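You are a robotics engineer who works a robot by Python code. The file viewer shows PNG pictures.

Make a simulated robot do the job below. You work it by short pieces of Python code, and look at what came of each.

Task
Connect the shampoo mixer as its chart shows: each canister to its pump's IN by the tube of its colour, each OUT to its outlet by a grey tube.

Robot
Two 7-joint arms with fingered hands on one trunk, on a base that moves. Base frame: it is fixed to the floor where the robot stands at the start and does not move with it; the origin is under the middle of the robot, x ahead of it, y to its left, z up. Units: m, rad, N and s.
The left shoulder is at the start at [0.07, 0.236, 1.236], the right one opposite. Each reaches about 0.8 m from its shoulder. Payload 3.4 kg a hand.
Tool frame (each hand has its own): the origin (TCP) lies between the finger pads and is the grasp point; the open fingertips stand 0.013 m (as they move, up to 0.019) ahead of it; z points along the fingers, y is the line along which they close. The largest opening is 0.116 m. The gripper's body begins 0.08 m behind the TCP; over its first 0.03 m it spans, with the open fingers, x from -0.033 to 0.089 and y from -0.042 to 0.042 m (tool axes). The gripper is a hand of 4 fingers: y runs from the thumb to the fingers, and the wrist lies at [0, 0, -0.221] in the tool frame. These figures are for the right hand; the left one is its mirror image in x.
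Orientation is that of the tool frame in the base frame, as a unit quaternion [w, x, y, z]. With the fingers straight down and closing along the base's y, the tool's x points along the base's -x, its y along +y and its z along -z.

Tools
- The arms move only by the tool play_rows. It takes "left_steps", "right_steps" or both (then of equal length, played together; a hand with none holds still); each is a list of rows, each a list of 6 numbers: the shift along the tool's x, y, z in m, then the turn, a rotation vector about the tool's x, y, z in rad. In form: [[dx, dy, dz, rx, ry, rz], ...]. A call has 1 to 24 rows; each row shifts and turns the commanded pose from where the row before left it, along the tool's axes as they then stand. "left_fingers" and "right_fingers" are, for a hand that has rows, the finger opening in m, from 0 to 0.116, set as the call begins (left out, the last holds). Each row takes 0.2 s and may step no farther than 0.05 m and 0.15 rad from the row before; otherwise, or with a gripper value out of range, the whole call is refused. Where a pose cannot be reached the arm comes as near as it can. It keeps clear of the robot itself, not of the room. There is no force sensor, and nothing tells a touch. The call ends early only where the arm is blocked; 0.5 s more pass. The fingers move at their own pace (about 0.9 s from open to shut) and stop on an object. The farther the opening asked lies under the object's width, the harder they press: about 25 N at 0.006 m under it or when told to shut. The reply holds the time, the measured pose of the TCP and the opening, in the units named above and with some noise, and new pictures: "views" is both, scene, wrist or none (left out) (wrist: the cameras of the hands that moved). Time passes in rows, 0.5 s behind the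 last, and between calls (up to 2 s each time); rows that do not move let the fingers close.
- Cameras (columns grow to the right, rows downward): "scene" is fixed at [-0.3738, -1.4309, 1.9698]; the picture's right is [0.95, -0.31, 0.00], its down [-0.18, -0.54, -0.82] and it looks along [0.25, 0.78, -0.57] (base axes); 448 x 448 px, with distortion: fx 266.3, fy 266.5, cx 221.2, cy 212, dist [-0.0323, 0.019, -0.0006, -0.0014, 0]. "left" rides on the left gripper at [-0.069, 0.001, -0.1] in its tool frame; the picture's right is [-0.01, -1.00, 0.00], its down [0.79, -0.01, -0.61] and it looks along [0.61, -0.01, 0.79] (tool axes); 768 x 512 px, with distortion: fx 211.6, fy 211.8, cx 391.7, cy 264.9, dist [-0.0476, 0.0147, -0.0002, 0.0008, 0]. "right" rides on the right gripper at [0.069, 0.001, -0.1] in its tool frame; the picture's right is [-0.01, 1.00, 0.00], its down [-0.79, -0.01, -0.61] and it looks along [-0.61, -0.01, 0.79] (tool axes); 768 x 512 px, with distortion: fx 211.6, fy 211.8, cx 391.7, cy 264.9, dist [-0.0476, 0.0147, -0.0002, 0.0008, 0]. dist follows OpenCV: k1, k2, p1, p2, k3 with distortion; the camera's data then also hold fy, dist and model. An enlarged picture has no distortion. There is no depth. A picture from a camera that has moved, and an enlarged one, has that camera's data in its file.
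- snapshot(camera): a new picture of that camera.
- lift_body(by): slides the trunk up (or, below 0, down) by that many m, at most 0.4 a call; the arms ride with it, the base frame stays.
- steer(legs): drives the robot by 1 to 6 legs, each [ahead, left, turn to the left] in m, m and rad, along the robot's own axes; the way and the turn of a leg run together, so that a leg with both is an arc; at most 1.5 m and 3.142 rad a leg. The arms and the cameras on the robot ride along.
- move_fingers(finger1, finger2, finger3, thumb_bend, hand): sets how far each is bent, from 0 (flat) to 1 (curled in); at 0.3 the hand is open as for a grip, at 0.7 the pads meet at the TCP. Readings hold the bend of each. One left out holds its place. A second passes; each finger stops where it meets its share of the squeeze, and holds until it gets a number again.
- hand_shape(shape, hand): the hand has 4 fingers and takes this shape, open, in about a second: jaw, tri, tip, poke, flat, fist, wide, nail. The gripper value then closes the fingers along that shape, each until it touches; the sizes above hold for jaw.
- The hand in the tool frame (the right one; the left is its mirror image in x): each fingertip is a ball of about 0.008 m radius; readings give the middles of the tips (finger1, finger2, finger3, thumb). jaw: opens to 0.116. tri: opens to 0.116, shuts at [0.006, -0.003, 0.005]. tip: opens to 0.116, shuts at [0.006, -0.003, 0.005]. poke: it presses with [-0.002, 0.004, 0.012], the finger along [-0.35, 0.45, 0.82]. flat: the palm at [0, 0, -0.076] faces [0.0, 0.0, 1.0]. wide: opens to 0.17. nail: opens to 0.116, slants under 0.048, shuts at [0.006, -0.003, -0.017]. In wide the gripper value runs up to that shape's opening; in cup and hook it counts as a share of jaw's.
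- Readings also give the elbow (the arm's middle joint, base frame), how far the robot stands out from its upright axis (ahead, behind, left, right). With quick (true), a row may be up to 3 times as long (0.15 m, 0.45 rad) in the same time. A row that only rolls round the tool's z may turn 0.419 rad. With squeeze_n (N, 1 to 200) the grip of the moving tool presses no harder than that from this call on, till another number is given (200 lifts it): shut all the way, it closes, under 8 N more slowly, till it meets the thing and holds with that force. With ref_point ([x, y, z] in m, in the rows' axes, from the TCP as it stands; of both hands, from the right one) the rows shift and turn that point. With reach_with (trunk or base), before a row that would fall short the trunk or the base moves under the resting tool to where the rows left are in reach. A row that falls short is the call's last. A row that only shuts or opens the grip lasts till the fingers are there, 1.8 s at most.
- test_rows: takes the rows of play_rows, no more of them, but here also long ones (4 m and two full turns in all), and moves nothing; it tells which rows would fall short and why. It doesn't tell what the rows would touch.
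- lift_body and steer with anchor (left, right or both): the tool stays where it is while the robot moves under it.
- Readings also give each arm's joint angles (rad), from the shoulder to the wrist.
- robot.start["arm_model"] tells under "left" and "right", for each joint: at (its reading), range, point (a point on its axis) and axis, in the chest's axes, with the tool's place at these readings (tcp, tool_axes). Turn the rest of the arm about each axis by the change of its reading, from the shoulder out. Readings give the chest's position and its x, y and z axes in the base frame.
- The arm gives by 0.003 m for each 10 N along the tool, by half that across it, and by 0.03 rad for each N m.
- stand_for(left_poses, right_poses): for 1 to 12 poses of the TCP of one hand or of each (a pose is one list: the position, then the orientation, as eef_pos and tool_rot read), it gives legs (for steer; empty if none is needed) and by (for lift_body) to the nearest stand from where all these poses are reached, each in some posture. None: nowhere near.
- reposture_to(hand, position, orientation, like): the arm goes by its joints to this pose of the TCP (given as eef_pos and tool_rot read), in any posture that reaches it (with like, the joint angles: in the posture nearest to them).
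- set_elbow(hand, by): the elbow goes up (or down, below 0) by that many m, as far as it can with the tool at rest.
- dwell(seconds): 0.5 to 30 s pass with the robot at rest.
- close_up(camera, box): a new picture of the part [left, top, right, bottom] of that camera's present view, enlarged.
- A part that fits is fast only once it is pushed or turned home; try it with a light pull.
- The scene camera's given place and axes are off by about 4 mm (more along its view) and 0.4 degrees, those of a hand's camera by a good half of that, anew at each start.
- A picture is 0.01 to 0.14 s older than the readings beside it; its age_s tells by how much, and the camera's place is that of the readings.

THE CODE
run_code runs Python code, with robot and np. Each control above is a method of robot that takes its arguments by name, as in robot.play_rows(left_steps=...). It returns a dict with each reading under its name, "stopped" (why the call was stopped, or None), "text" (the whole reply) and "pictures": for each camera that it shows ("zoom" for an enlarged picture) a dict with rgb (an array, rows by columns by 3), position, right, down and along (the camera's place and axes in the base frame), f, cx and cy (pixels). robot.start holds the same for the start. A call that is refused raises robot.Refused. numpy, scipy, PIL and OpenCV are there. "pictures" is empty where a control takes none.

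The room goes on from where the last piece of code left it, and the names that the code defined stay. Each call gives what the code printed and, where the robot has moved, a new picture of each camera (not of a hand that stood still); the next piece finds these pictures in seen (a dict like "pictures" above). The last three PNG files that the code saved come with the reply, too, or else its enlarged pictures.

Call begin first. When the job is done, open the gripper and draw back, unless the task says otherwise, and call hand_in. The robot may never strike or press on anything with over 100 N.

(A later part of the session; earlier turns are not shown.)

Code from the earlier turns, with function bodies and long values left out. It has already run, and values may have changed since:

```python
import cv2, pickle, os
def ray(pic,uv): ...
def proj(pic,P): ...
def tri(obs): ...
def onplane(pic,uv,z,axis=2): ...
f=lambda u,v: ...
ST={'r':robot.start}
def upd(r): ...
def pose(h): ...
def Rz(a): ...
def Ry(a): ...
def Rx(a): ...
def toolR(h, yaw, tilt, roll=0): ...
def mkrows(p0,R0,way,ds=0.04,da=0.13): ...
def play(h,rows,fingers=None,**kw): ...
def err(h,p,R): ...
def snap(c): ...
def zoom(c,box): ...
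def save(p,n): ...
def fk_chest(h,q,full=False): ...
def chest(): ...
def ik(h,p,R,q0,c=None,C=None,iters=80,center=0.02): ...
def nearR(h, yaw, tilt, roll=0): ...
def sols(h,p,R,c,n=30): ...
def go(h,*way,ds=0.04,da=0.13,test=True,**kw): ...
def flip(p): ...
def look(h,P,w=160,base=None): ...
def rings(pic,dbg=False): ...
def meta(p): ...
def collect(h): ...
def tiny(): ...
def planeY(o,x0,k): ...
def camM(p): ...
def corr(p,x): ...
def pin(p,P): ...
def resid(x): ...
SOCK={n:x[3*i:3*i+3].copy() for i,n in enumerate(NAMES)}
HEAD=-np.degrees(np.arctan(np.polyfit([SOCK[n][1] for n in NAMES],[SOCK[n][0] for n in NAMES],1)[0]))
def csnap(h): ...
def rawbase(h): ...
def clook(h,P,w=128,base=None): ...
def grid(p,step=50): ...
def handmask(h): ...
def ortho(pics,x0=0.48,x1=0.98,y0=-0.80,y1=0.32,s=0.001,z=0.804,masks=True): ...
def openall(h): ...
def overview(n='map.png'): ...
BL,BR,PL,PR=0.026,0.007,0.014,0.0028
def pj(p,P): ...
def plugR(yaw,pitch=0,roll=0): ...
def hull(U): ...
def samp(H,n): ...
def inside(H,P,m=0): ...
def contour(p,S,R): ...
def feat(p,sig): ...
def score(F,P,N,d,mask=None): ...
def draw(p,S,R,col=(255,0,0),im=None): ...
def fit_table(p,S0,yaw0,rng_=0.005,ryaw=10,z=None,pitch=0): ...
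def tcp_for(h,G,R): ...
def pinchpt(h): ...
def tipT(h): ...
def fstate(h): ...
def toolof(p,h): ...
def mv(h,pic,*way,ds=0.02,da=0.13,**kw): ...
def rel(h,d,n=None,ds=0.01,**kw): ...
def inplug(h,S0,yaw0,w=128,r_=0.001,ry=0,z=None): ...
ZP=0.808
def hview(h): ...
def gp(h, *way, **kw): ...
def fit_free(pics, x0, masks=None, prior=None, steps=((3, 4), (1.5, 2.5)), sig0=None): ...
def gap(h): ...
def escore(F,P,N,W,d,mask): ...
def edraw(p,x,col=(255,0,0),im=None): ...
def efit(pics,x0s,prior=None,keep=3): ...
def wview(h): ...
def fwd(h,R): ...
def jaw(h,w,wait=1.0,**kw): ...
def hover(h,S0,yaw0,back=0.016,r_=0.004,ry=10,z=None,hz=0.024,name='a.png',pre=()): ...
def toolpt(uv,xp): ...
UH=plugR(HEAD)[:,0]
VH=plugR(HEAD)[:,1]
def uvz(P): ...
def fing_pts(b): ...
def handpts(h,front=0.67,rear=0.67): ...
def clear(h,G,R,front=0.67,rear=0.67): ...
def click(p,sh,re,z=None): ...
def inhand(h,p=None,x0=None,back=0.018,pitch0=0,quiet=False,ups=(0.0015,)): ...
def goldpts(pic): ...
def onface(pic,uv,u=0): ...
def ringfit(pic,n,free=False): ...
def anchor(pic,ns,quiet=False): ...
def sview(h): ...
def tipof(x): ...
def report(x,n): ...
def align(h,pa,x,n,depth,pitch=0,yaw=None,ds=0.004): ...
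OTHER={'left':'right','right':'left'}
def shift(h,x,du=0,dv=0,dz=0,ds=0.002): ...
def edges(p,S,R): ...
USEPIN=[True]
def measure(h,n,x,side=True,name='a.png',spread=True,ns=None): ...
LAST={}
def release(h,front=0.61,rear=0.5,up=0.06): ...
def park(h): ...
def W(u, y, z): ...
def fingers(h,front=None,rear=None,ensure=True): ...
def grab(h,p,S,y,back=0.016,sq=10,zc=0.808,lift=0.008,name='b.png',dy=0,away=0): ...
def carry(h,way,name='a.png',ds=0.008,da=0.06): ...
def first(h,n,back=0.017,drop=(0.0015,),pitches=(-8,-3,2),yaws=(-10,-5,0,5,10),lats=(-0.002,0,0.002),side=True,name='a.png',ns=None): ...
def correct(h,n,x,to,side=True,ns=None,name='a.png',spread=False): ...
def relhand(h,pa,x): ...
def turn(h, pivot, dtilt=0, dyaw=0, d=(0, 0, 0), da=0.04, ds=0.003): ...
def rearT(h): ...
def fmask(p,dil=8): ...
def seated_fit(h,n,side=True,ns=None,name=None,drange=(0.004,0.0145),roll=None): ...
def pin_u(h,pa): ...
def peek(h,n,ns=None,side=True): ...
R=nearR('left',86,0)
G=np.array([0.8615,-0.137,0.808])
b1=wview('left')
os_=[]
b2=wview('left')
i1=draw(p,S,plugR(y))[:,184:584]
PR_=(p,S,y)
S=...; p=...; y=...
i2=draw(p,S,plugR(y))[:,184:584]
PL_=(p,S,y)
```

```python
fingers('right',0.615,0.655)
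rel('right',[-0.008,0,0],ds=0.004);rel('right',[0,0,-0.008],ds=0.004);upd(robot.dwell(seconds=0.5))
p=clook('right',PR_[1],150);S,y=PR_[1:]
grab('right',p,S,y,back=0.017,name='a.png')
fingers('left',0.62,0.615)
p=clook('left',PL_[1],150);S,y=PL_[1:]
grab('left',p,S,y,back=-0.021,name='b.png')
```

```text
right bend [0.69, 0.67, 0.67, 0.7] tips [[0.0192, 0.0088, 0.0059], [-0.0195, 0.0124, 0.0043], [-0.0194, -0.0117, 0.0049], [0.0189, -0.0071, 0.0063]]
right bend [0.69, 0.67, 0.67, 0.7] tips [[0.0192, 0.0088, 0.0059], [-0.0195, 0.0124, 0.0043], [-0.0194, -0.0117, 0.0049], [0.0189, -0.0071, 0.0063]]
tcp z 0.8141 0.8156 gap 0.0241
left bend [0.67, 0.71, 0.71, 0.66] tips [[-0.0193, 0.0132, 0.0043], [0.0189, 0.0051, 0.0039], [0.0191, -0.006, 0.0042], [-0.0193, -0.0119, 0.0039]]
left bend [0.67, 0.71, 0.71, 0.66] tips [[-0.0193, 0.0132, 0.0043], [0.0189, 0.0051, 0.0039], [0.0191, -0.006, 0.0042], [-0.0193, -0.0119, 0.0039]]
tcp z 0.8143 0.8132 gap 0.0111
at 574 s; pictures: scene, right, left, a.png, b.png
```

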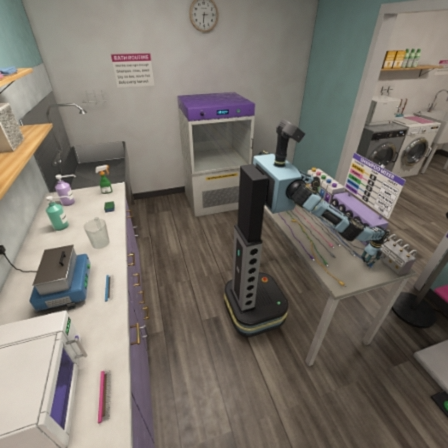

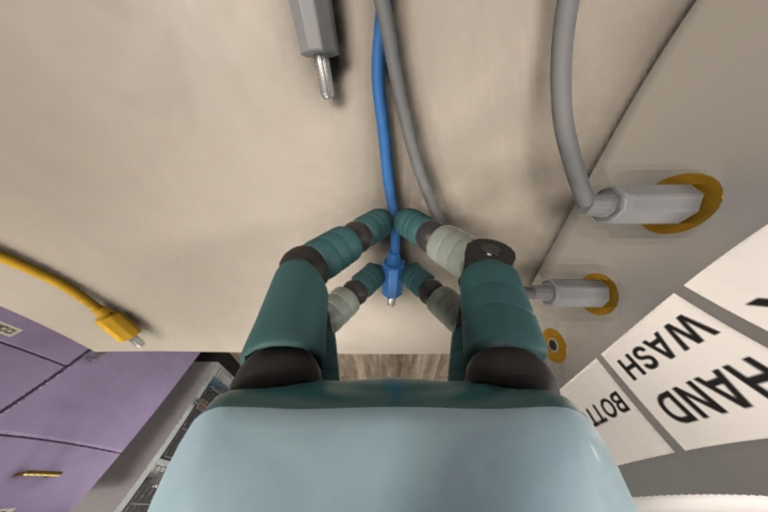

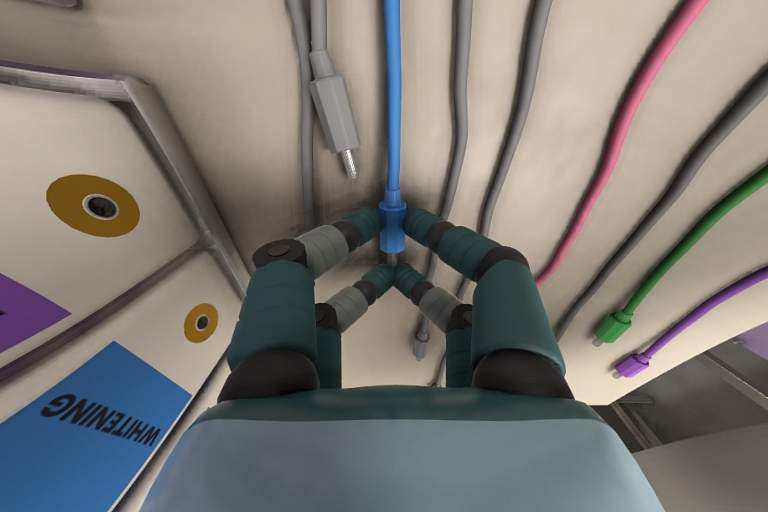

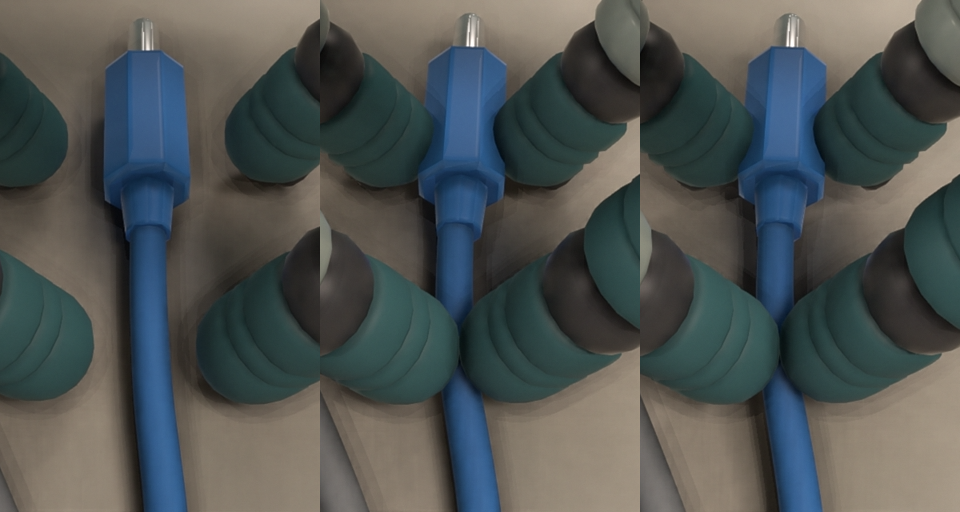

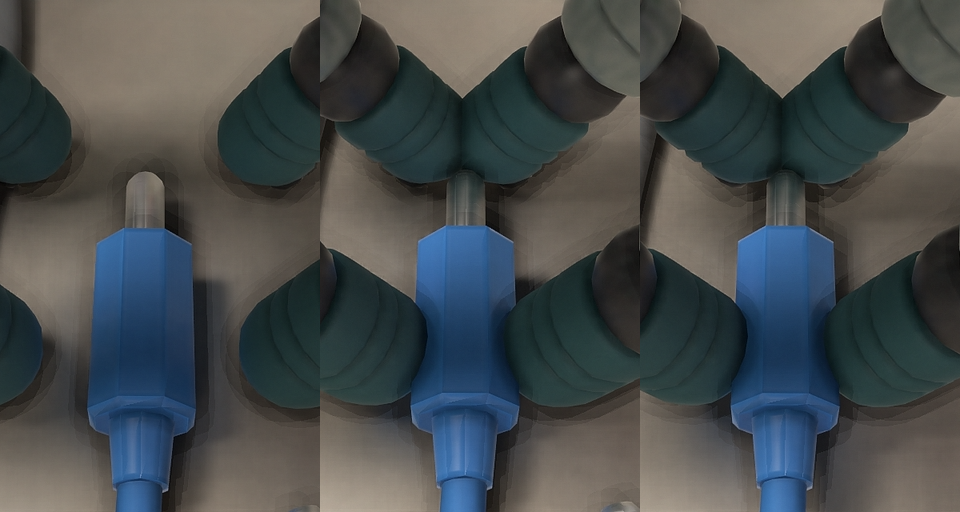

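```python
def gp2(L,Rw,ds=0.008,da=0.06):
    rows={};tg={}
    for h,w in (('left',L),('right',Rw)):
        R1=nearR(h,w[1],w[2]);tg[h]=(tcp_for(h,w[0],R1),R1)
        c_=clear(h,w[0],R1)
        if c_[1]<0.004: raise RuntimeError(str((h,w,c_)))
    n=max(len(mkrows(*pose(h),[tg[h]],ds,da)) for h in tg)
    for h in tg:
        p0,R0=pose(h);d=np.linalg.norm(tg[h][0]-p0)
        rows[h]=mkrows(p0,R0,[tg[h]],max(d,1e-6)/n*1.0000001,10);assert len(rows[h])==n
    t=robot.test_rows(left_steps=rows['left'][:24],right_steps=rows['right'][:24])['text']
    if 'fall short' in t: raise RuntimeError(t)
    for i in range(0,n,24):
        r=upd(robot.play_rows(left_steps=rows['left'][i:i+24],right_steps=rows['right'][i:i+24]))
        if r.get('stopped'): break
    return r
def gaps(h):
    t=np.array(ST['r'][h+'_fingertips']);return round(t[1,1]-t[2,1],4),round(t[0,1]-t[3,1],4)
ims=[]
for L,Rw in [(([0.835,0.03,0.823],88,0),([0.785,-0.625,0.832],-98,0)),(([0.84,0.095,0.823],88,0),([0.755,-0.555,0.85],-97,0))]:
    gp2(L,Rw);print(gaps('left'),gaps('right'));ims.append(wview('right')['rgb'][:,254:514])
save(np.hstack(ims),'a.png')
```

```text
(np.float64(0.0111), np.float64(0.0251)) (np.float64(0.0241), np.float64(0.0159))
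(np.float64(0.0111), np.float64(0.0251)) (np.float64(0.0241), np.float64(0.0159))
at 578 s; pictures: scene, right, left, a.png
```

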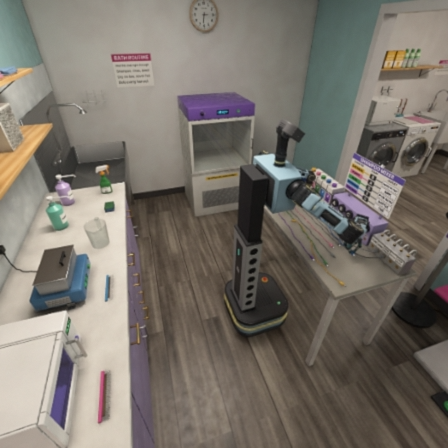

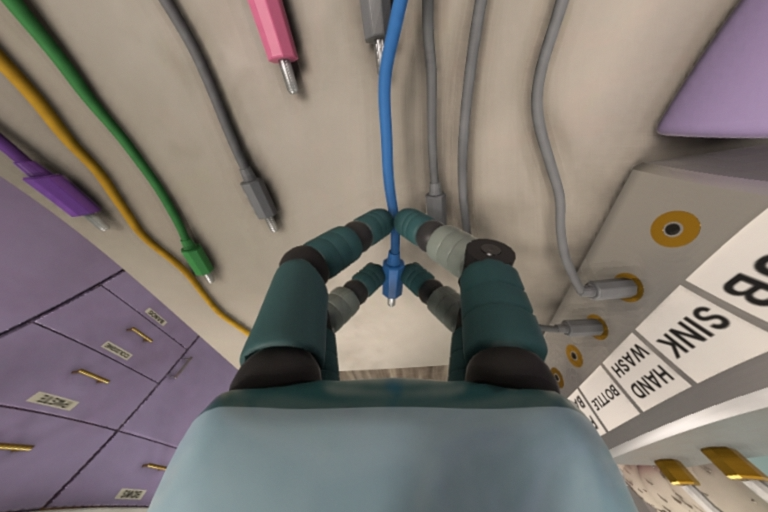

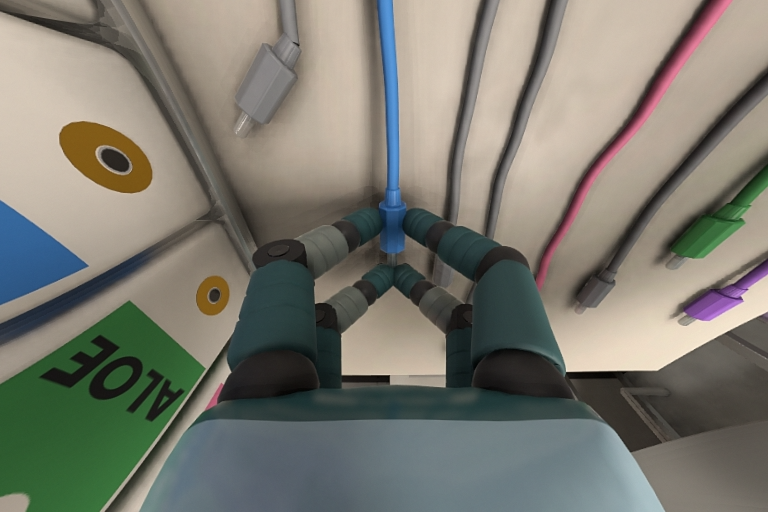

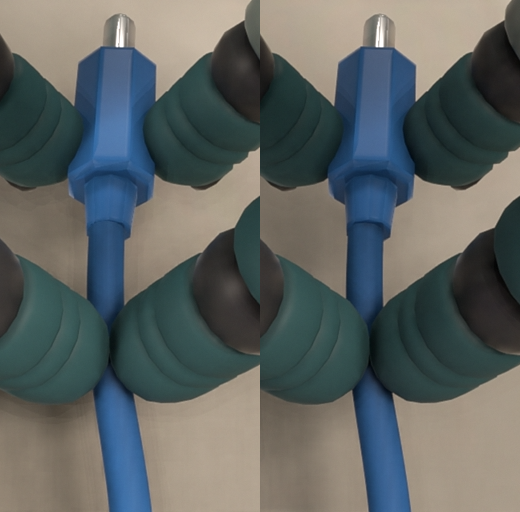

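```python
ims=[]
for L,Rw in [(([0.84,0.125,0.823],88,0),([0.80,-0.505,0.85],-65,0)),(([0.84,0.138,0.823],88,0),([0.84,-0.465,0.85],-32,2)),(([0.84,0.135,0.823],88,0),([0.868,-0.438,0.848],HEAD,6))]:
    gp2(L,Rw);print(gaps('left'),gaps('right'));ims.append(wview('right')['rgb'][:,254:514])
gp('left',([0.84,0.135,0.8105],88,0),ds=0.004);jaw('left',0.026);rel('left',[0,0,0.016],ds=0.005);rel('left',[-0.02,0,0.05],ds=0.015)
def witness(h,n,dist=0.20):
    # h is the watching hand
    s=1 if h=='left' else -1
    P=SOCK[n]-0.138*UH+s*dist*VH;P[2]=0.895;R=nearR(h,-75*s,25)
    c_=clear(h,P+R@tipT(h),R,0,0);assert c_[1]>0.008,c_
    p0,R0=pose(h);fw=fwd(h,R0);y0=np.degrees(np.arctan2(fw[1],fw[0]))
    if np.linalg.norm(p0-P)>0.12:
        go(h,(np.array([min(p0[0],0.78),p0[1],max(p0[2],0.95)]),nearR(h,0 if abs(y0)>30 and y0*s>0 else y0,5)))
        if max(ST['r'][h+'_bend'])>0.05: fingers(h,0,0)
        go(h,(P+[-0.03,0.04*s,0.05],nearR(h,-60*s,20)),(P,R))
    else: go(h,(P,R))
    upd(robot.dwell(seconds=0.5))
witness('left','Ei')
x,pa=first('right','Ei',ns=['Do','Di'],name='b.png');save(np.hstack(ims),'a.png');print(gaps('right'))
```

```text
(np.float64(0.0111), np.float64(0.0251)) (np.float64(0.0241), np.float64(0.0159))
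(np.float64(0.0111), np.float64(0.0251)) (np.float64(0.0241), np.float64(0.0159))
(np.float64(0.0111), np.float64(0.0251)) (np.float64(0.0241), np.float64(0.0159))
tip depth -28.4 left 0.8 up 3.3 mm; yaw err -2.7 pitch 5.2 roll 2
rel. hand: yaw -2.6 pitch -1.0 | pinch back 16.9 side -1.7 above axis 1.8 mm, score 0.476
(np.float64(0.0241), np.float64(0.0159))
at 610 s; pictures: scene, right, left, b.png, a.png
```

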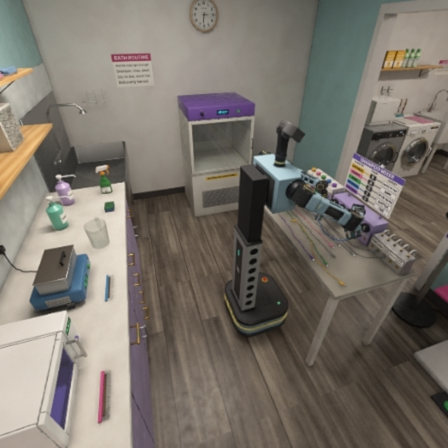

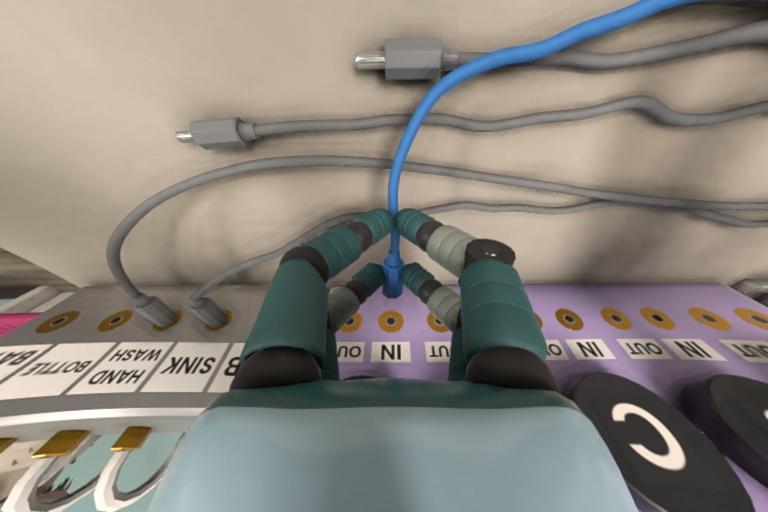

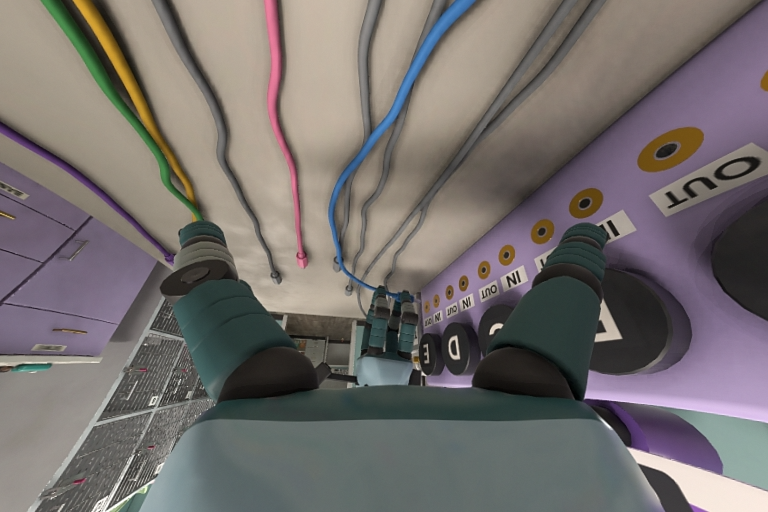

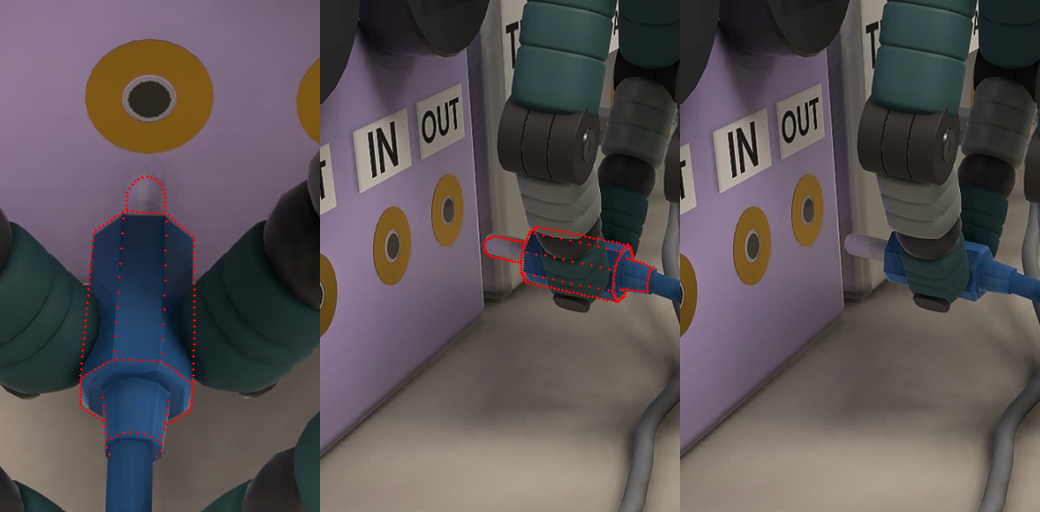

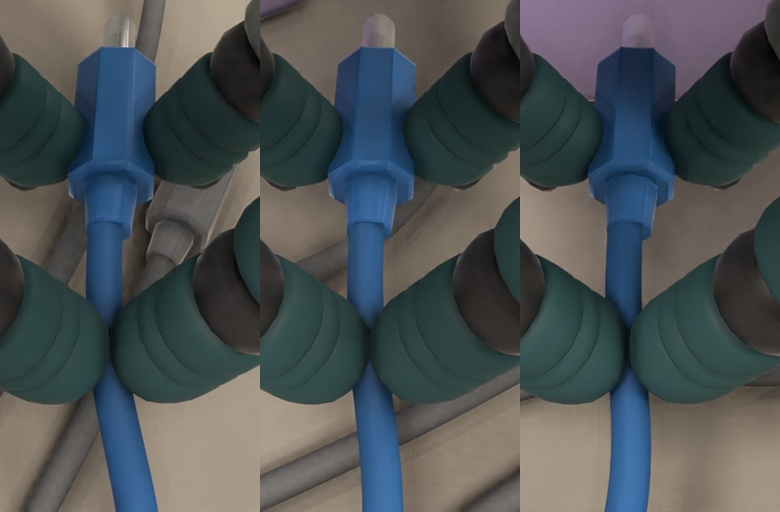

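```python
def offs(x,n): return uvz(tipof(x))[0]-uvz(SOCK[n])[0]
def centre(h,n,pa,x,pitch=0,ns=None,yaw=None,name='a.png'):
    x=align(h,pa,x,n,-0.006,pitch=pitch,yaw=yaw);ims=[]
    x,pa=measure(h,n,x,ns=ns,name=None);ims.append(LAST['im'])
    for k in range(4):
        d=offs(x,n)
        if np.hypot(d[1],d[2])>0.004 or d[0]>0: print('off too far');break
        if k and np.hypot(d[1],d[2])<0.0008: break
        g=0.8 if k else 0.9
        x=shift(h,x,-0.0025-d[0],-g*d[1],-g*d[2]);x,pa=measure(h,n,x,ns=ns,name=None,spread=False)
    ims.append(LAST['im']);print(gaps(h))
    if name: save(np.hstack(ims),name)
    return x,pa
def start(h,n,pa,x,depth=0.0078,ns=None,name='b.png'):
    d=offs(x,n);pt,Rt=toolof(pa,h)
    c_=clear(h,pt+Rt@tipT(h)+(depth-d[0])*UH,Rt);print('clear',c_);assert c_[1]>0.0005
    x=shift(h,x,0.0005,-0.6*d[1],-0.6*d[2]);x=shift(h,x,depth-d[0]-0.0005)
    x,pa=seated_fit(h,n,ns=ns,drange=(0.001,0.0115),roll=x[5],name=name);relhand(h,pa,x);print(gaps(h))
    return x,pa
x,pa=centre('right','Ei',pa,x,pitch=7,ns=['Do','Di'])
x,pa=start('right','Ei',pa,x,ns=['Do','Di'])
```

```text
clear ('pump', np.float64(0.0142))
tip depth -6.0 left 0.3 up 0.6 mm; yaw err 0.3 pitch 8.4 roll -3
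tip depth -2.5 left 0.4 up 0.5 mm; yaw err 0.3 pitch 8.0 roll -3
(np.float64(0.0241), np.float64(0.0159))
clear ('pump', np.float64(-0.0004))
Traceback (most recent call last):
  File "code85", line 22, in <module>
    x,pa=start('right','Ei',pa,x,ns=['Do','Di'])
         ~~~~~^^^^^^^^^^^^^^^^^^^^^^^^^^^^^^^^^^
  File "code85", line 17, in start
    c_=clear(h,pt+Rt@tipT(h)+(depth-d[0])*UH,Rt);print('clear',c_);assert c_[1]>0.0005
                                                                          ^^^^^^^^^^^^
AssertionError
at 614 s; pictures: scene, right, a.png
```

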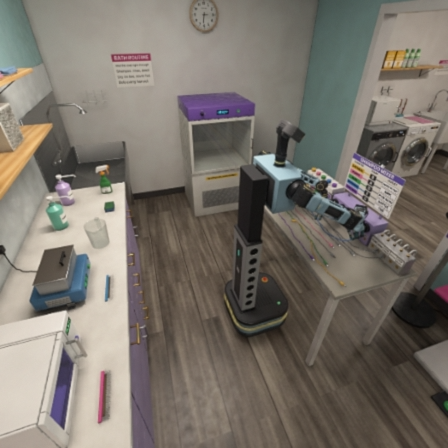

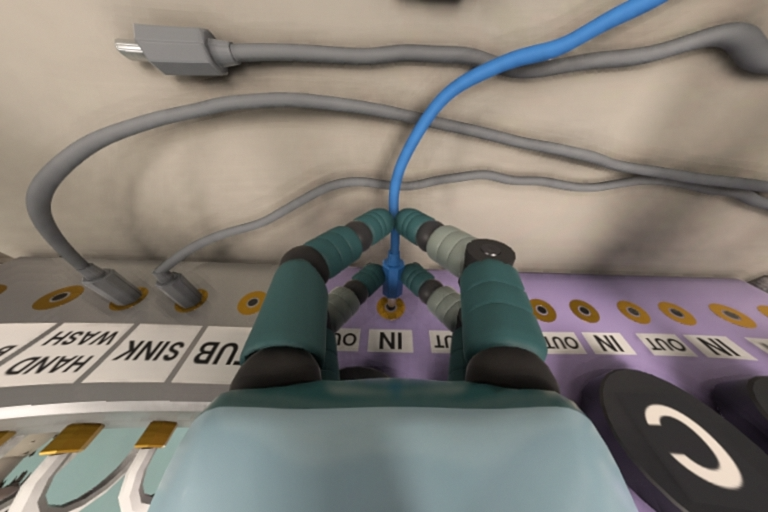

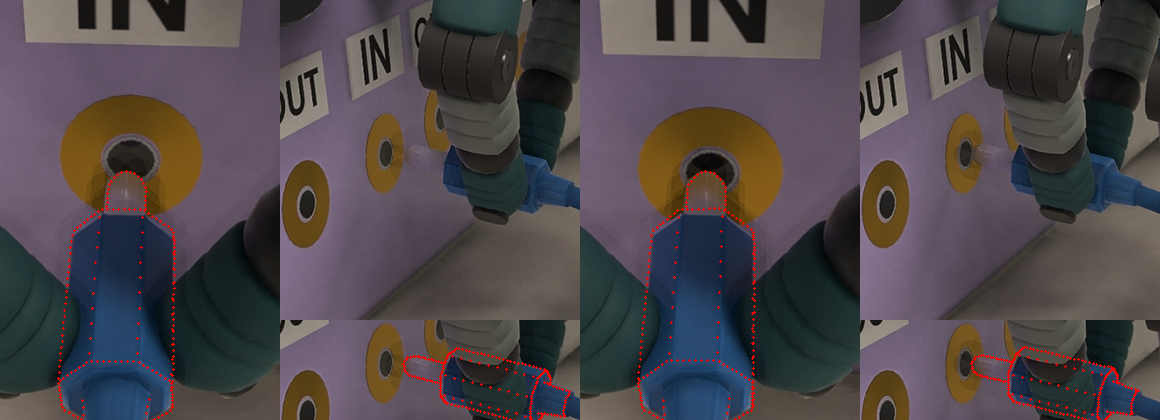

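```python
def start(h,n,pa,x,depth=0.0078,ns=None,name='b.png',need=0.002):
    d=offs(x,n);pt,Rt=toolof(pa,h);G=pt+Rt@tipT(h)+(depth-d[0])*UH;fw=fwd(h,Rt);yaw=np.degrees(np.arctan2(fw[1],fw[0]))
    for dt in np.arange(0,12.1,1):
        c_=clear(h,G,Rz(yaw)@Ry(-dt)@Rz(-yaw)@Rt)
        if c_[1]>=need: break
    print('extra tilt',dt,c_);assert c_[1]>0.001
    x=shift(h,x,0.0005,-0.6*d[1],-0.6*d[2]);x=shift(h,x,0.0035-d[0])
    turn(h,tipT(h),dtilt=dt,d=(depth-0.004)*UH,ds=0.0015,da=0.025)
    x,pa=seated_fit(h,n,ns=ns,drange=(0.001,0.0115),roll=x[5],name=name);relhand(h,pa,x);print(gaps(h))
    return x,pa
x,pa=start('right','Ei',pa,x,ns=['Do','Di'])
save(clook('left',SOCK['Ei']+[-0.02,0,0.05],128),'a.png')
```

```text
extra tilt 3.0 ('pump', np.float64(0.0026))
tip depth 4.4 left -0.3 up -0.3 mm; yaw err 0.3 pitch 8.7 roll -2
pinch back 16.6 side -1.9 above axis 1.9; hand tilt 10.4 yaw 1.9 ('pump', np.float64(0.0058))
(np.float64(0.0241), np.float64(0.0159))
at 619 s; pictures: scene, right, b.png, a.png
```

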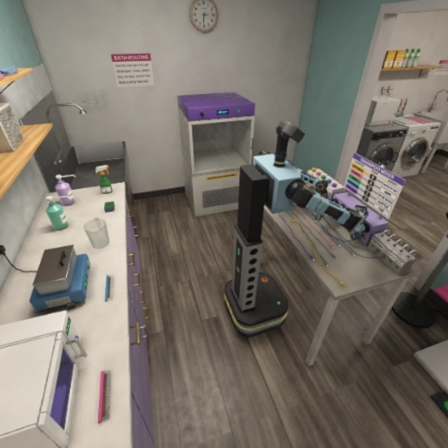

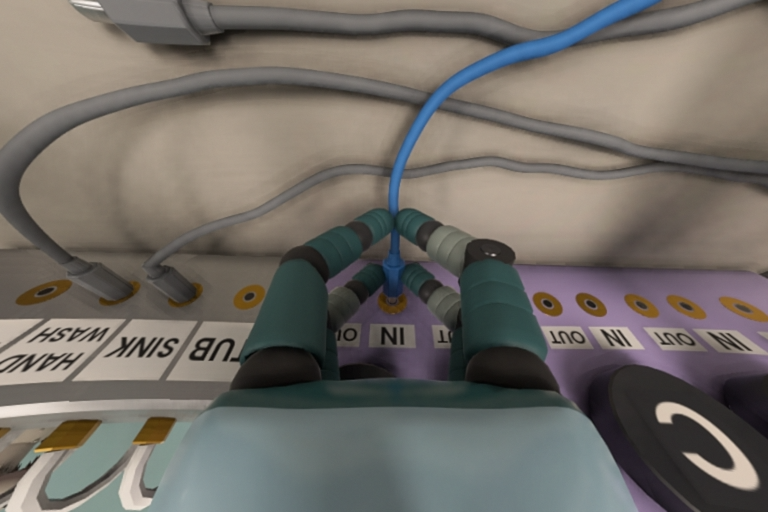

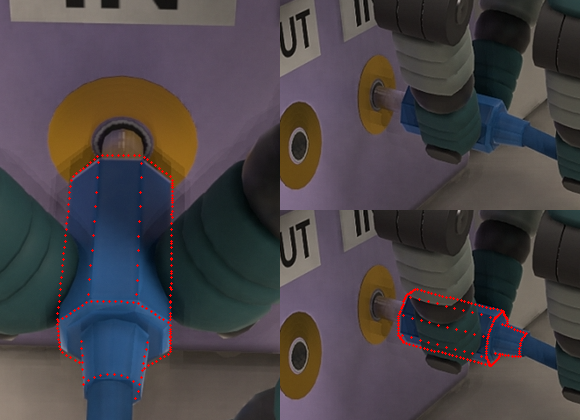

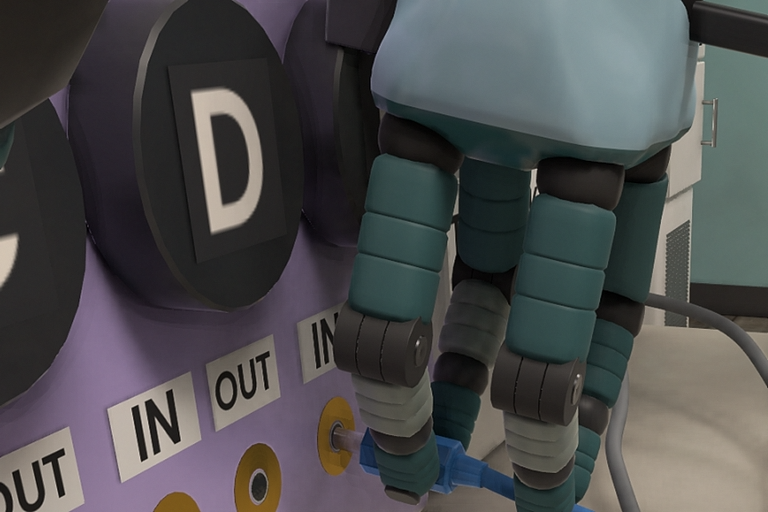

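```python
shift('right',x,-0.001,0,0.0035,ds=0.001)
x,pa=seated_fit('right','Ei',ns=['Do','Di'],drange=(0.001,0.0115),roll=x[5]);relhand('right',pa,x);i1=LAST['im']
shift('right',x,0.002,0,0.0005,ds=0.001)
x,pa=seated_fit('right','Ei',ns=['Do','Di'],drange=(0.001,0.0115),roll=x[5]);relhand('right',pa,x);print(gaps('right'))
save(np.hstack([i1,LAST['im']]),'a.png')
```

```text
tip depth 5.5 left -0.0 up 0.2 mm; yaw err 1.4 pitch 4.0 roll -3
pinch back 15.5 side -2.0 above axis 1.0; hand tilt 10.4 yaw 1.7 ('pump', np.float64(0.0035))
tip depth 7.6 left 0.5 up 0.5 mm; yaw err 1.2 pitch 4.5 roll -3
pinch back 17.6 side -2.0 above axis 3.1; hand tilt 10.7 yaw 1.9 ('pump', np.float64(0.0037))
(np.float64(0.0241), np.float64(0.0164))
at 627 s; pictures: scene, right, a.png
```

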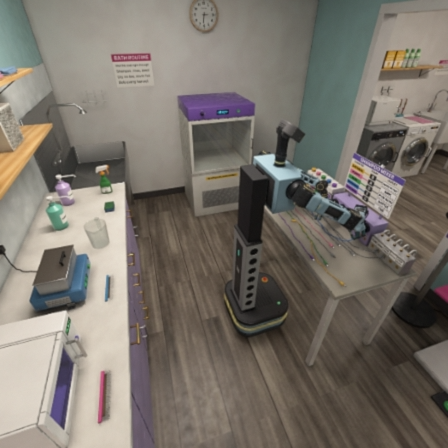

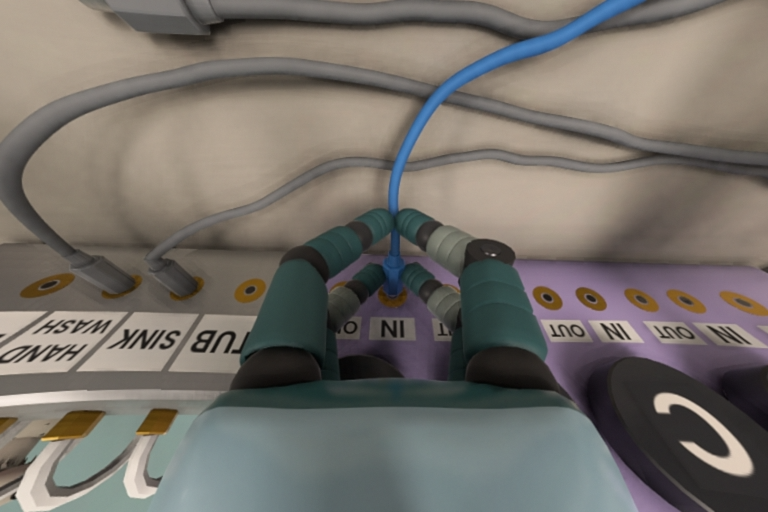

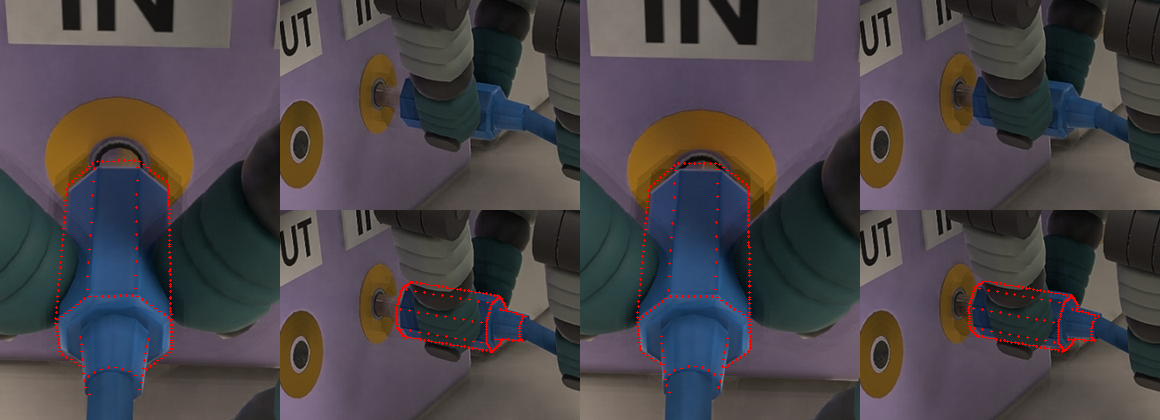

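```python
shift('right',x,0.0025,0,0.001,ds=0.001)
def tocollar(h,n,x,ns=None,name='a.png',rear=0.65,front=0.62):
    shift(h,x,-0.001)
    fingers(h,front,rear,ensure=False)
    x,pa=seated_fit(h,n,ns=ns,drange=(0.002,0.0145),roll=x[5]);i1=LAST['im']
    dep=offs(x,n)[0];dep=min(max(dep-0.0005,0.005),0.014)
    g=pin_u(h,pa)-uvz(SOCK[n])[0];a=plugR(*x[3:5])[:,0]
    tv=-0.034*(a@VH)*0.7;tz=-0.034*a[2]*0.7-0.0005
    shift(h,x,-(PL-dep)-0.035-g[0],tv-g[1],tz-g[2])
    i2=peek(h,n)
    if name: save(np.hstack([i1,i2]),name)
    return x
x=tocollar('right','Ei',x,ns=['Do','Di'])
```

```text
tip depth 8.9 left 0.5 up -0.0 mm; yaw err 2.2 pitch 3.2 roll 4
pinch u -39.1 left -1.2 up -2.3 gap 38.9
at 635 s; pictures: scene, right, a.png
```

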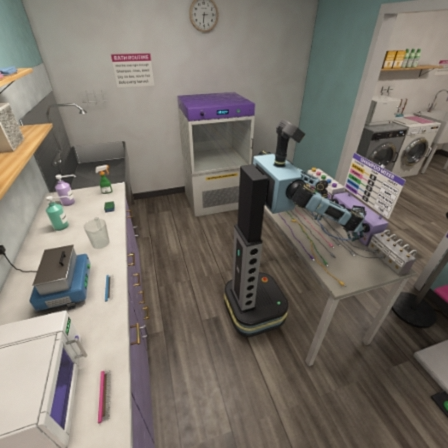

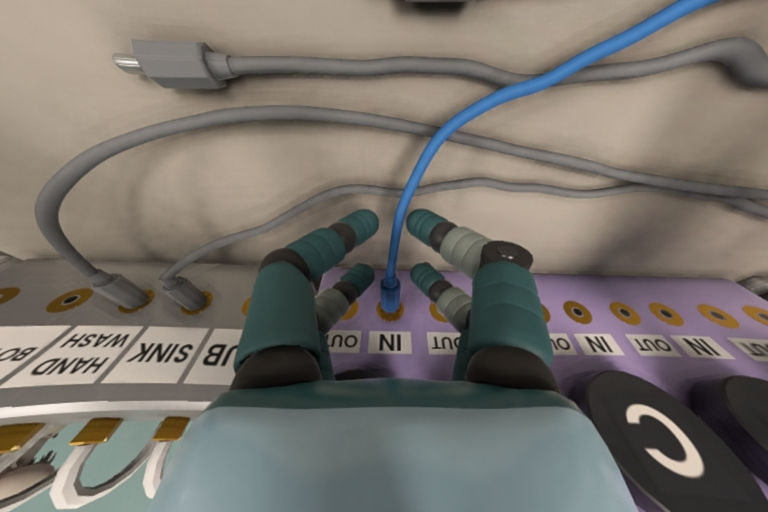

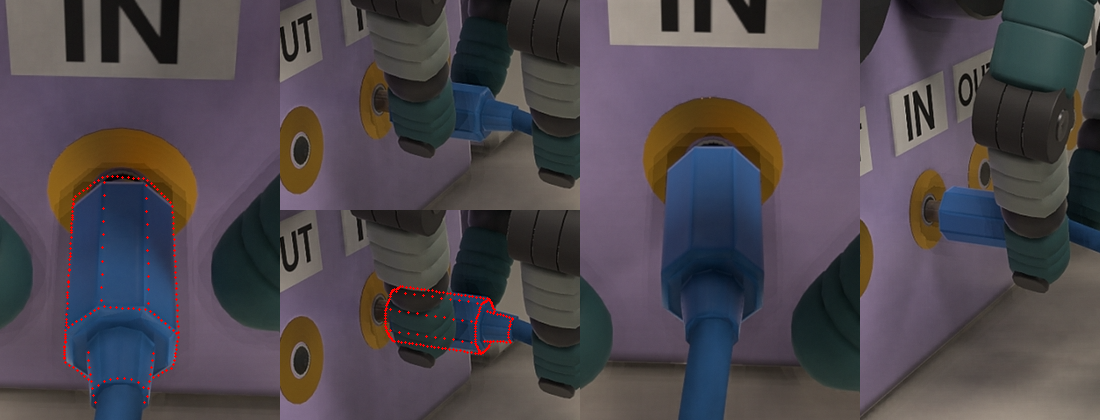

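```python
def home(h,n,x,name='a.png',num=0.695,target=-0.0292):
    fingers(h,num,None,ensure=False);ims=[]
    pa=anchor(sview(h),[n],True);g=pin_u(h,pa)-uvz(SOCK[n])[0]
    shift(h,x,-0.033-g[0]+0.001,-0.5*g[1],0.6*(-0.0008-g[2]));ims.append(peek(h,n))
    for k in range(5):
        pa=anchor(sview(h),[n],True);g=pin_u(h,pa)-uvz(SOCK[n])[0]
        if g[0]>target: break
        shift(h,x,min(0.003,target-g[0]+0.0015),-0.4*g[1],0.4*(-0.0008-g[2]));im=peek(h,n)
    ims.append(im)
    if name: save(np.hstack(ims),name)
home('right','Ei',x)
```

```text
pinch u -34.7 left -0.6 up -1.6 gap 19.4
pinch u -33.6 left -0.5 up -1.6 gap 19.4
pinch u -28.9 left -0.3 up -1.0 gap 20.8
at 642 s; pictures: scene, right, a.png
```

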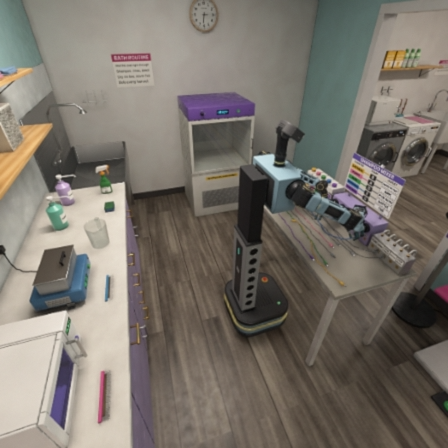

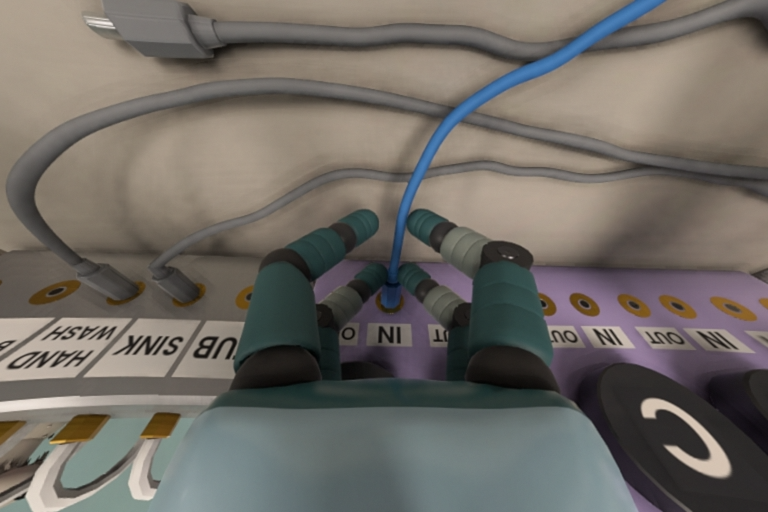

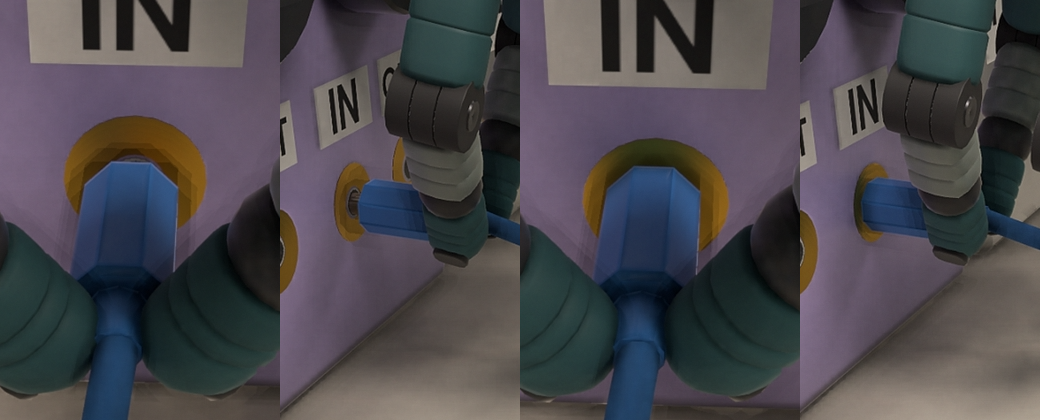

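```python
def gapcheck(h,n,name=None):
    # h: watching hand. overlay of a fully seated plug, and a 1-D depth search
    p=anchor(clook(h,SOCK[n]-0.015*UH,128),[n],True);USEPIN[0]=False
    F=feat(p,1.0);m=fmask(p);best=[]
    for d in np.arange(-0.006,0.0011,0.00025):
        s=max((escore(F,*edges(p,SOCK[n]+d*UH,plugR(HEAD+dy,dp,ro)),1.5,m),ro,dy,dp) for ro in range(-22,23,9) for dy in (-2,0,2) for dp in (-2,0,2));best.append((s[0],d)+s[1:])
    b=max(best);print(n,'shoulder gap %.1f mm (score %.2f)'%(-b[1]*1e3,b[0]),b[2:])
    im=edraw(p,np.r_[SOCK[n],HEAD,0,b[2]]);USEPIN[0]=True
    im=np.hstack([p['rgb'][176:336,264:504],im[176:336,264:504]]);im=cv2.resize(im,None,fx=2,fy=2,interpolation=cv2.INTER_CUBIC)
    if name: save(im,name)
    return im
def finish(h,n,x,rear=0.6,name='a.png'):
    shift(h,x,0.001);peek(h,n);shift(h,x,-0.007);peek(h,n)
    fingers(h,0.62,rear,ensure=False)
    rel(h,-0.004*UH+[0,0,0.014],ds=0.004);rel(h,-0.03*UH+[0,0,0.05],ds=0.012);upd(robot.dwell(seconds=0.5))
    gapcheck(OTHER[h],n,name)
finish('right','Ei',x)
```

```text
pinch u -27.9 left -0.6 up -1.2 gap 20.8
pinch u -31.5 left 0.3 up -1.3 gap 20.7
Ei shoulder gap -0.5 mm (score 0.51) (-4, -2, 2)
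at 651 s; pictures: scene, right, a.png
```

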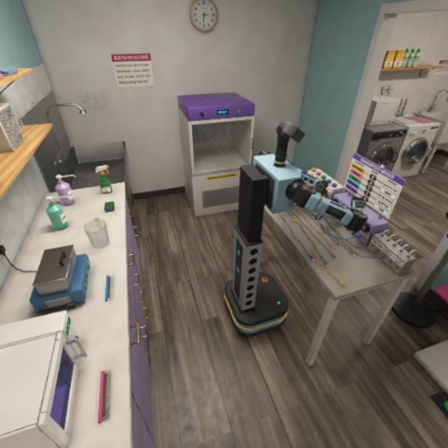

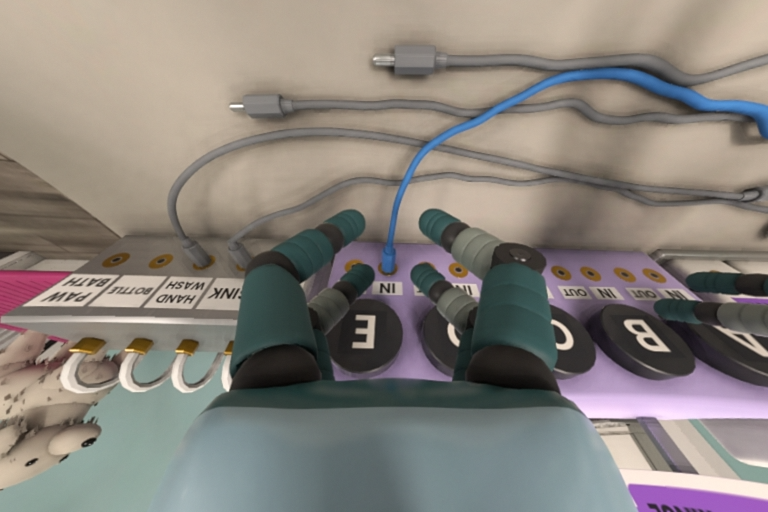

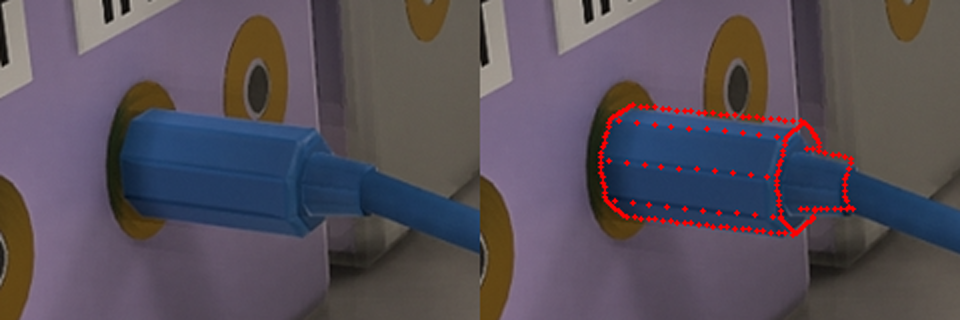

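```python
def landing(h,p,S,y,back=0.017,dy=0,im=None):
    im=draw(p,S,plugR(y)) if im is None else im;R=nearR(h,y+dy,0);G=S-back*plugR(y)[:,0];G[2]=0.809;a=np.linspace(0,6.3,30)
    for t in ST['r'][h+'_fingertips']:
        P=tcp_for(h,G,R)+R@np.array(t);U=pj(p,np.c_[P[0]+0.008*np.cos(a),P[1]+0.008*np.sin(a),np.full(30,0.805)]);cv2.polylines(im,[U.astype(np.int32)],True,(0,255,255),1)
    return im
def hover(h,S0,yaw0,back=0.017,r_=0.005,ry=5,z=None,hz=0.034,name='a.png',pre=(),off=(0,0,0),hy=None):
    z=ZP if z is None else z;hy=yaw0 if hy is None else hy
    ax=plugR(yaw0)[:,0];G=np.array([S0[0],S0[1],z+hz])-back*ax+np.array(off)
    for w in list(pre)+[(G,hy,0)]:
        c_=clear(h,w[0],nearR(h,w[1],w[2]),0.6,0.6);assert c_[1]>0.002,(w,c_)
    gp(h,*pre,(G,hy,0),ds=0.02);upd(robot.dwell(seconds=0.5))
    S0=np.array([S0[0],S0[1],z]);p=clook(h,S0-0.028*ax,170);S,y,s=fit_table(p,S0,yaw0,r_,ry,z=z)
    print('plug',S,round(y,1),'score %.2f'%s,'shift',S-S0)
    if name: save(landing(h,p,S,y,back),name)
    return p,S,y
def away(h):
    p_,R_=pose(h);s=1 if h=='left' else -1;fw=fwd(h,R_);y0=np.degrees(np.arctan2(fw[1],fw[0]))
    go(h,(np.array([min(p_[0],0.76),p_[1]+0.03*s,max(p_[2],0.96)]),nearR(h,y0*0.6,10)),(np.array([0.73,-0.25+0.27*s,1.03]),nearR(h,0,-5)))
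away('left')
fingers('right',0.615,0.64)
p,S,y=hover('right',[0.792,-0.546],-91,pre=[([0.80,-0.50,0.90],-45,0),([0.79,-0.525,0.88],-91,0)])
```

```text
plug [ 0.7953 -0.5461  0.808 ] -88.5 score 0.45 shift [ 0.0033 -0.0001  0.    ]
at 661 s; pictures: scene, right, left, a.png
```

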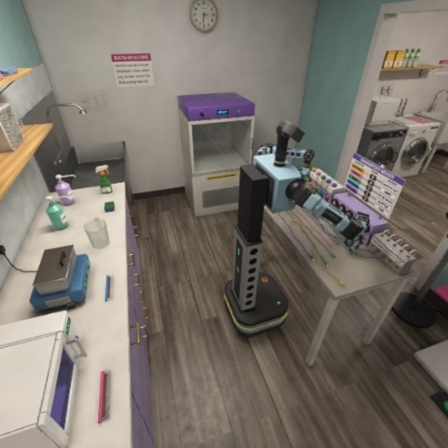

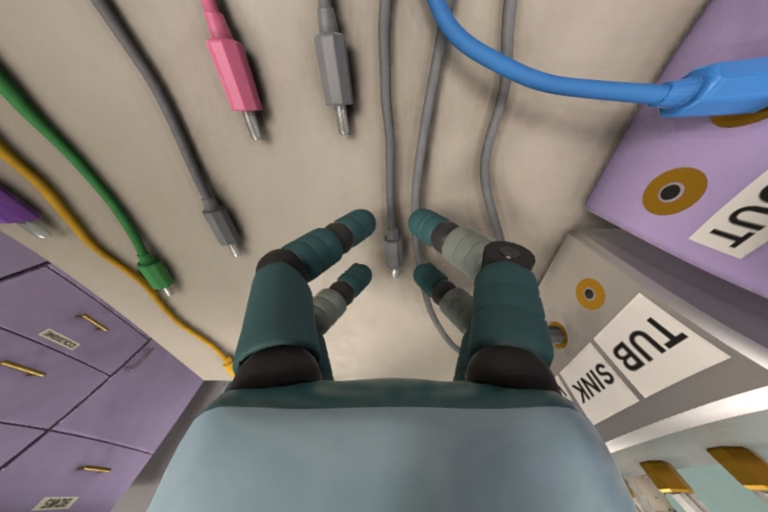

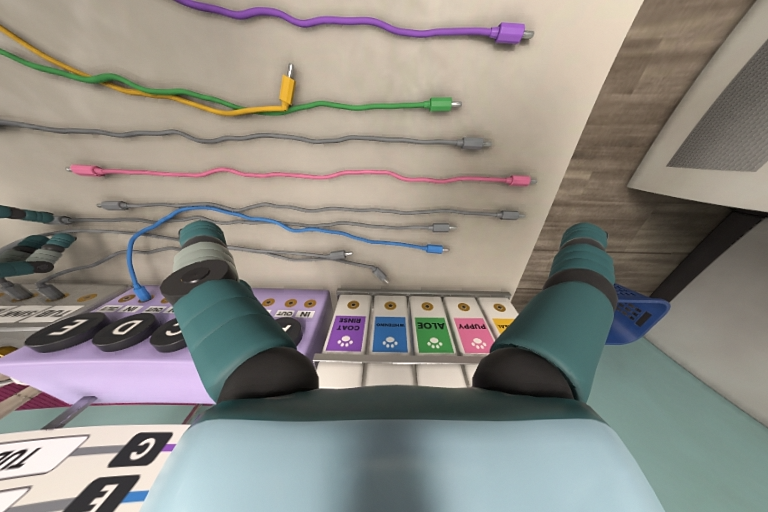

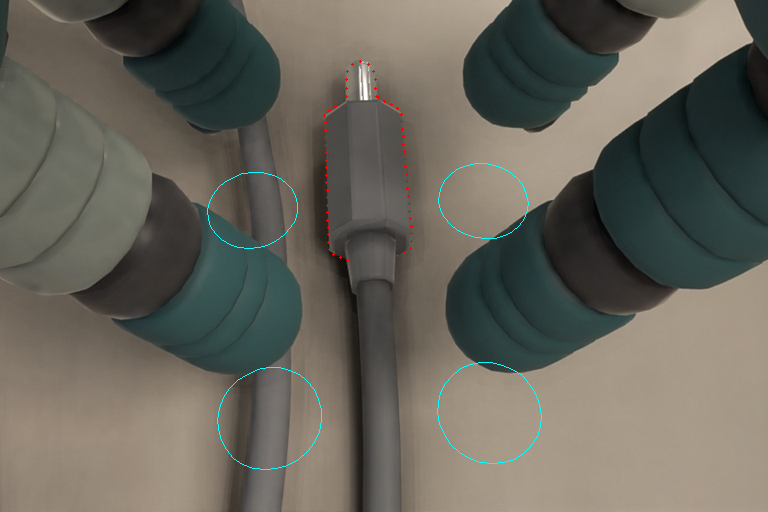

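```python
def nudge(h,P,d,yaw=0,tilt=-20,z=0.8108,hz=0.035,pic=None,view='a.png',go_down=True):
    # the rear pair (closed) stands at P and is then shifted by d
    R=nearR(h,yaw,tilt);T=lambda Q:np.array(Q)-R@rearT(h)
    P=np.array([P[0],P[1],z]);d=np.array([d[0],d[1],0.])
    for Q in (P,P+d,P+[0,0,hz]):
        c_=clear(h,T(Q)+R@tipT(h),R,0.69,0.69);assert c_[1]>0.003,c_
    go(h,(T(P+[0,0,hz]),R),ds=0.02);upd(robot.dwell(seconds=0.5))
    p=csnap(h)
    mv(h,p,(T(P+[0,0,0.015]),R),(T(P),R),ds=0.005);upd(robot.dwell(seconds=0.5))
    b1=wview(h);pt,Rt=toolof(b1,h);print('rear pair at',pt+Rt@rearT(h))
    rel(h,d,ds=0.004);upd(robot.dwell(seconds=0.5));b2=wview(h)
    rel(h,-0.003*d/np.linalg.norm(d)+[0,0,0.004]);rel(h,[0,0,hz],ds=0.012)
    if view: save(np.hstack([b1['rgb'][200:,134:634],b2['rgb'][200:,134:634]]),view)
Pm=onplane(p,(322,360),0.805);print(Pm,onplane(p,(376,360),0.805),onplane(p,(270,360),0.805))
rel('right',[0,0,0.02]);fingers('right',0.685,0.685)
gp('right',([0.82,-0.505,0.87],-30,-10),ds=0.02)
nudge('right',Pm,[-0.018,0])
```

```text
[ 0.8027 -0.5004  0.805 ] [ 0.7941 -0.5001  0.805 ] [ 0.811  -0.5006  0.805 ]
Traceback (most recent call last):
  File "code92", line 18, in <module>
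    nudge('right',Pm,[-0.018,0])
    ~~~~~^^^^^^^^^^^^^^^^^^^^^^^
  File "code92", line 7, in nudge
    c_=clear(h,T(Q)+R@tipT(h),R,0.69,0.69);assert c_[1]>0.003,c_
                                                  ^^^^^^^^^^^
AssertionError: ('mixer', np.float64(-0.0012))
at 666 s; pictures: scene, right
```

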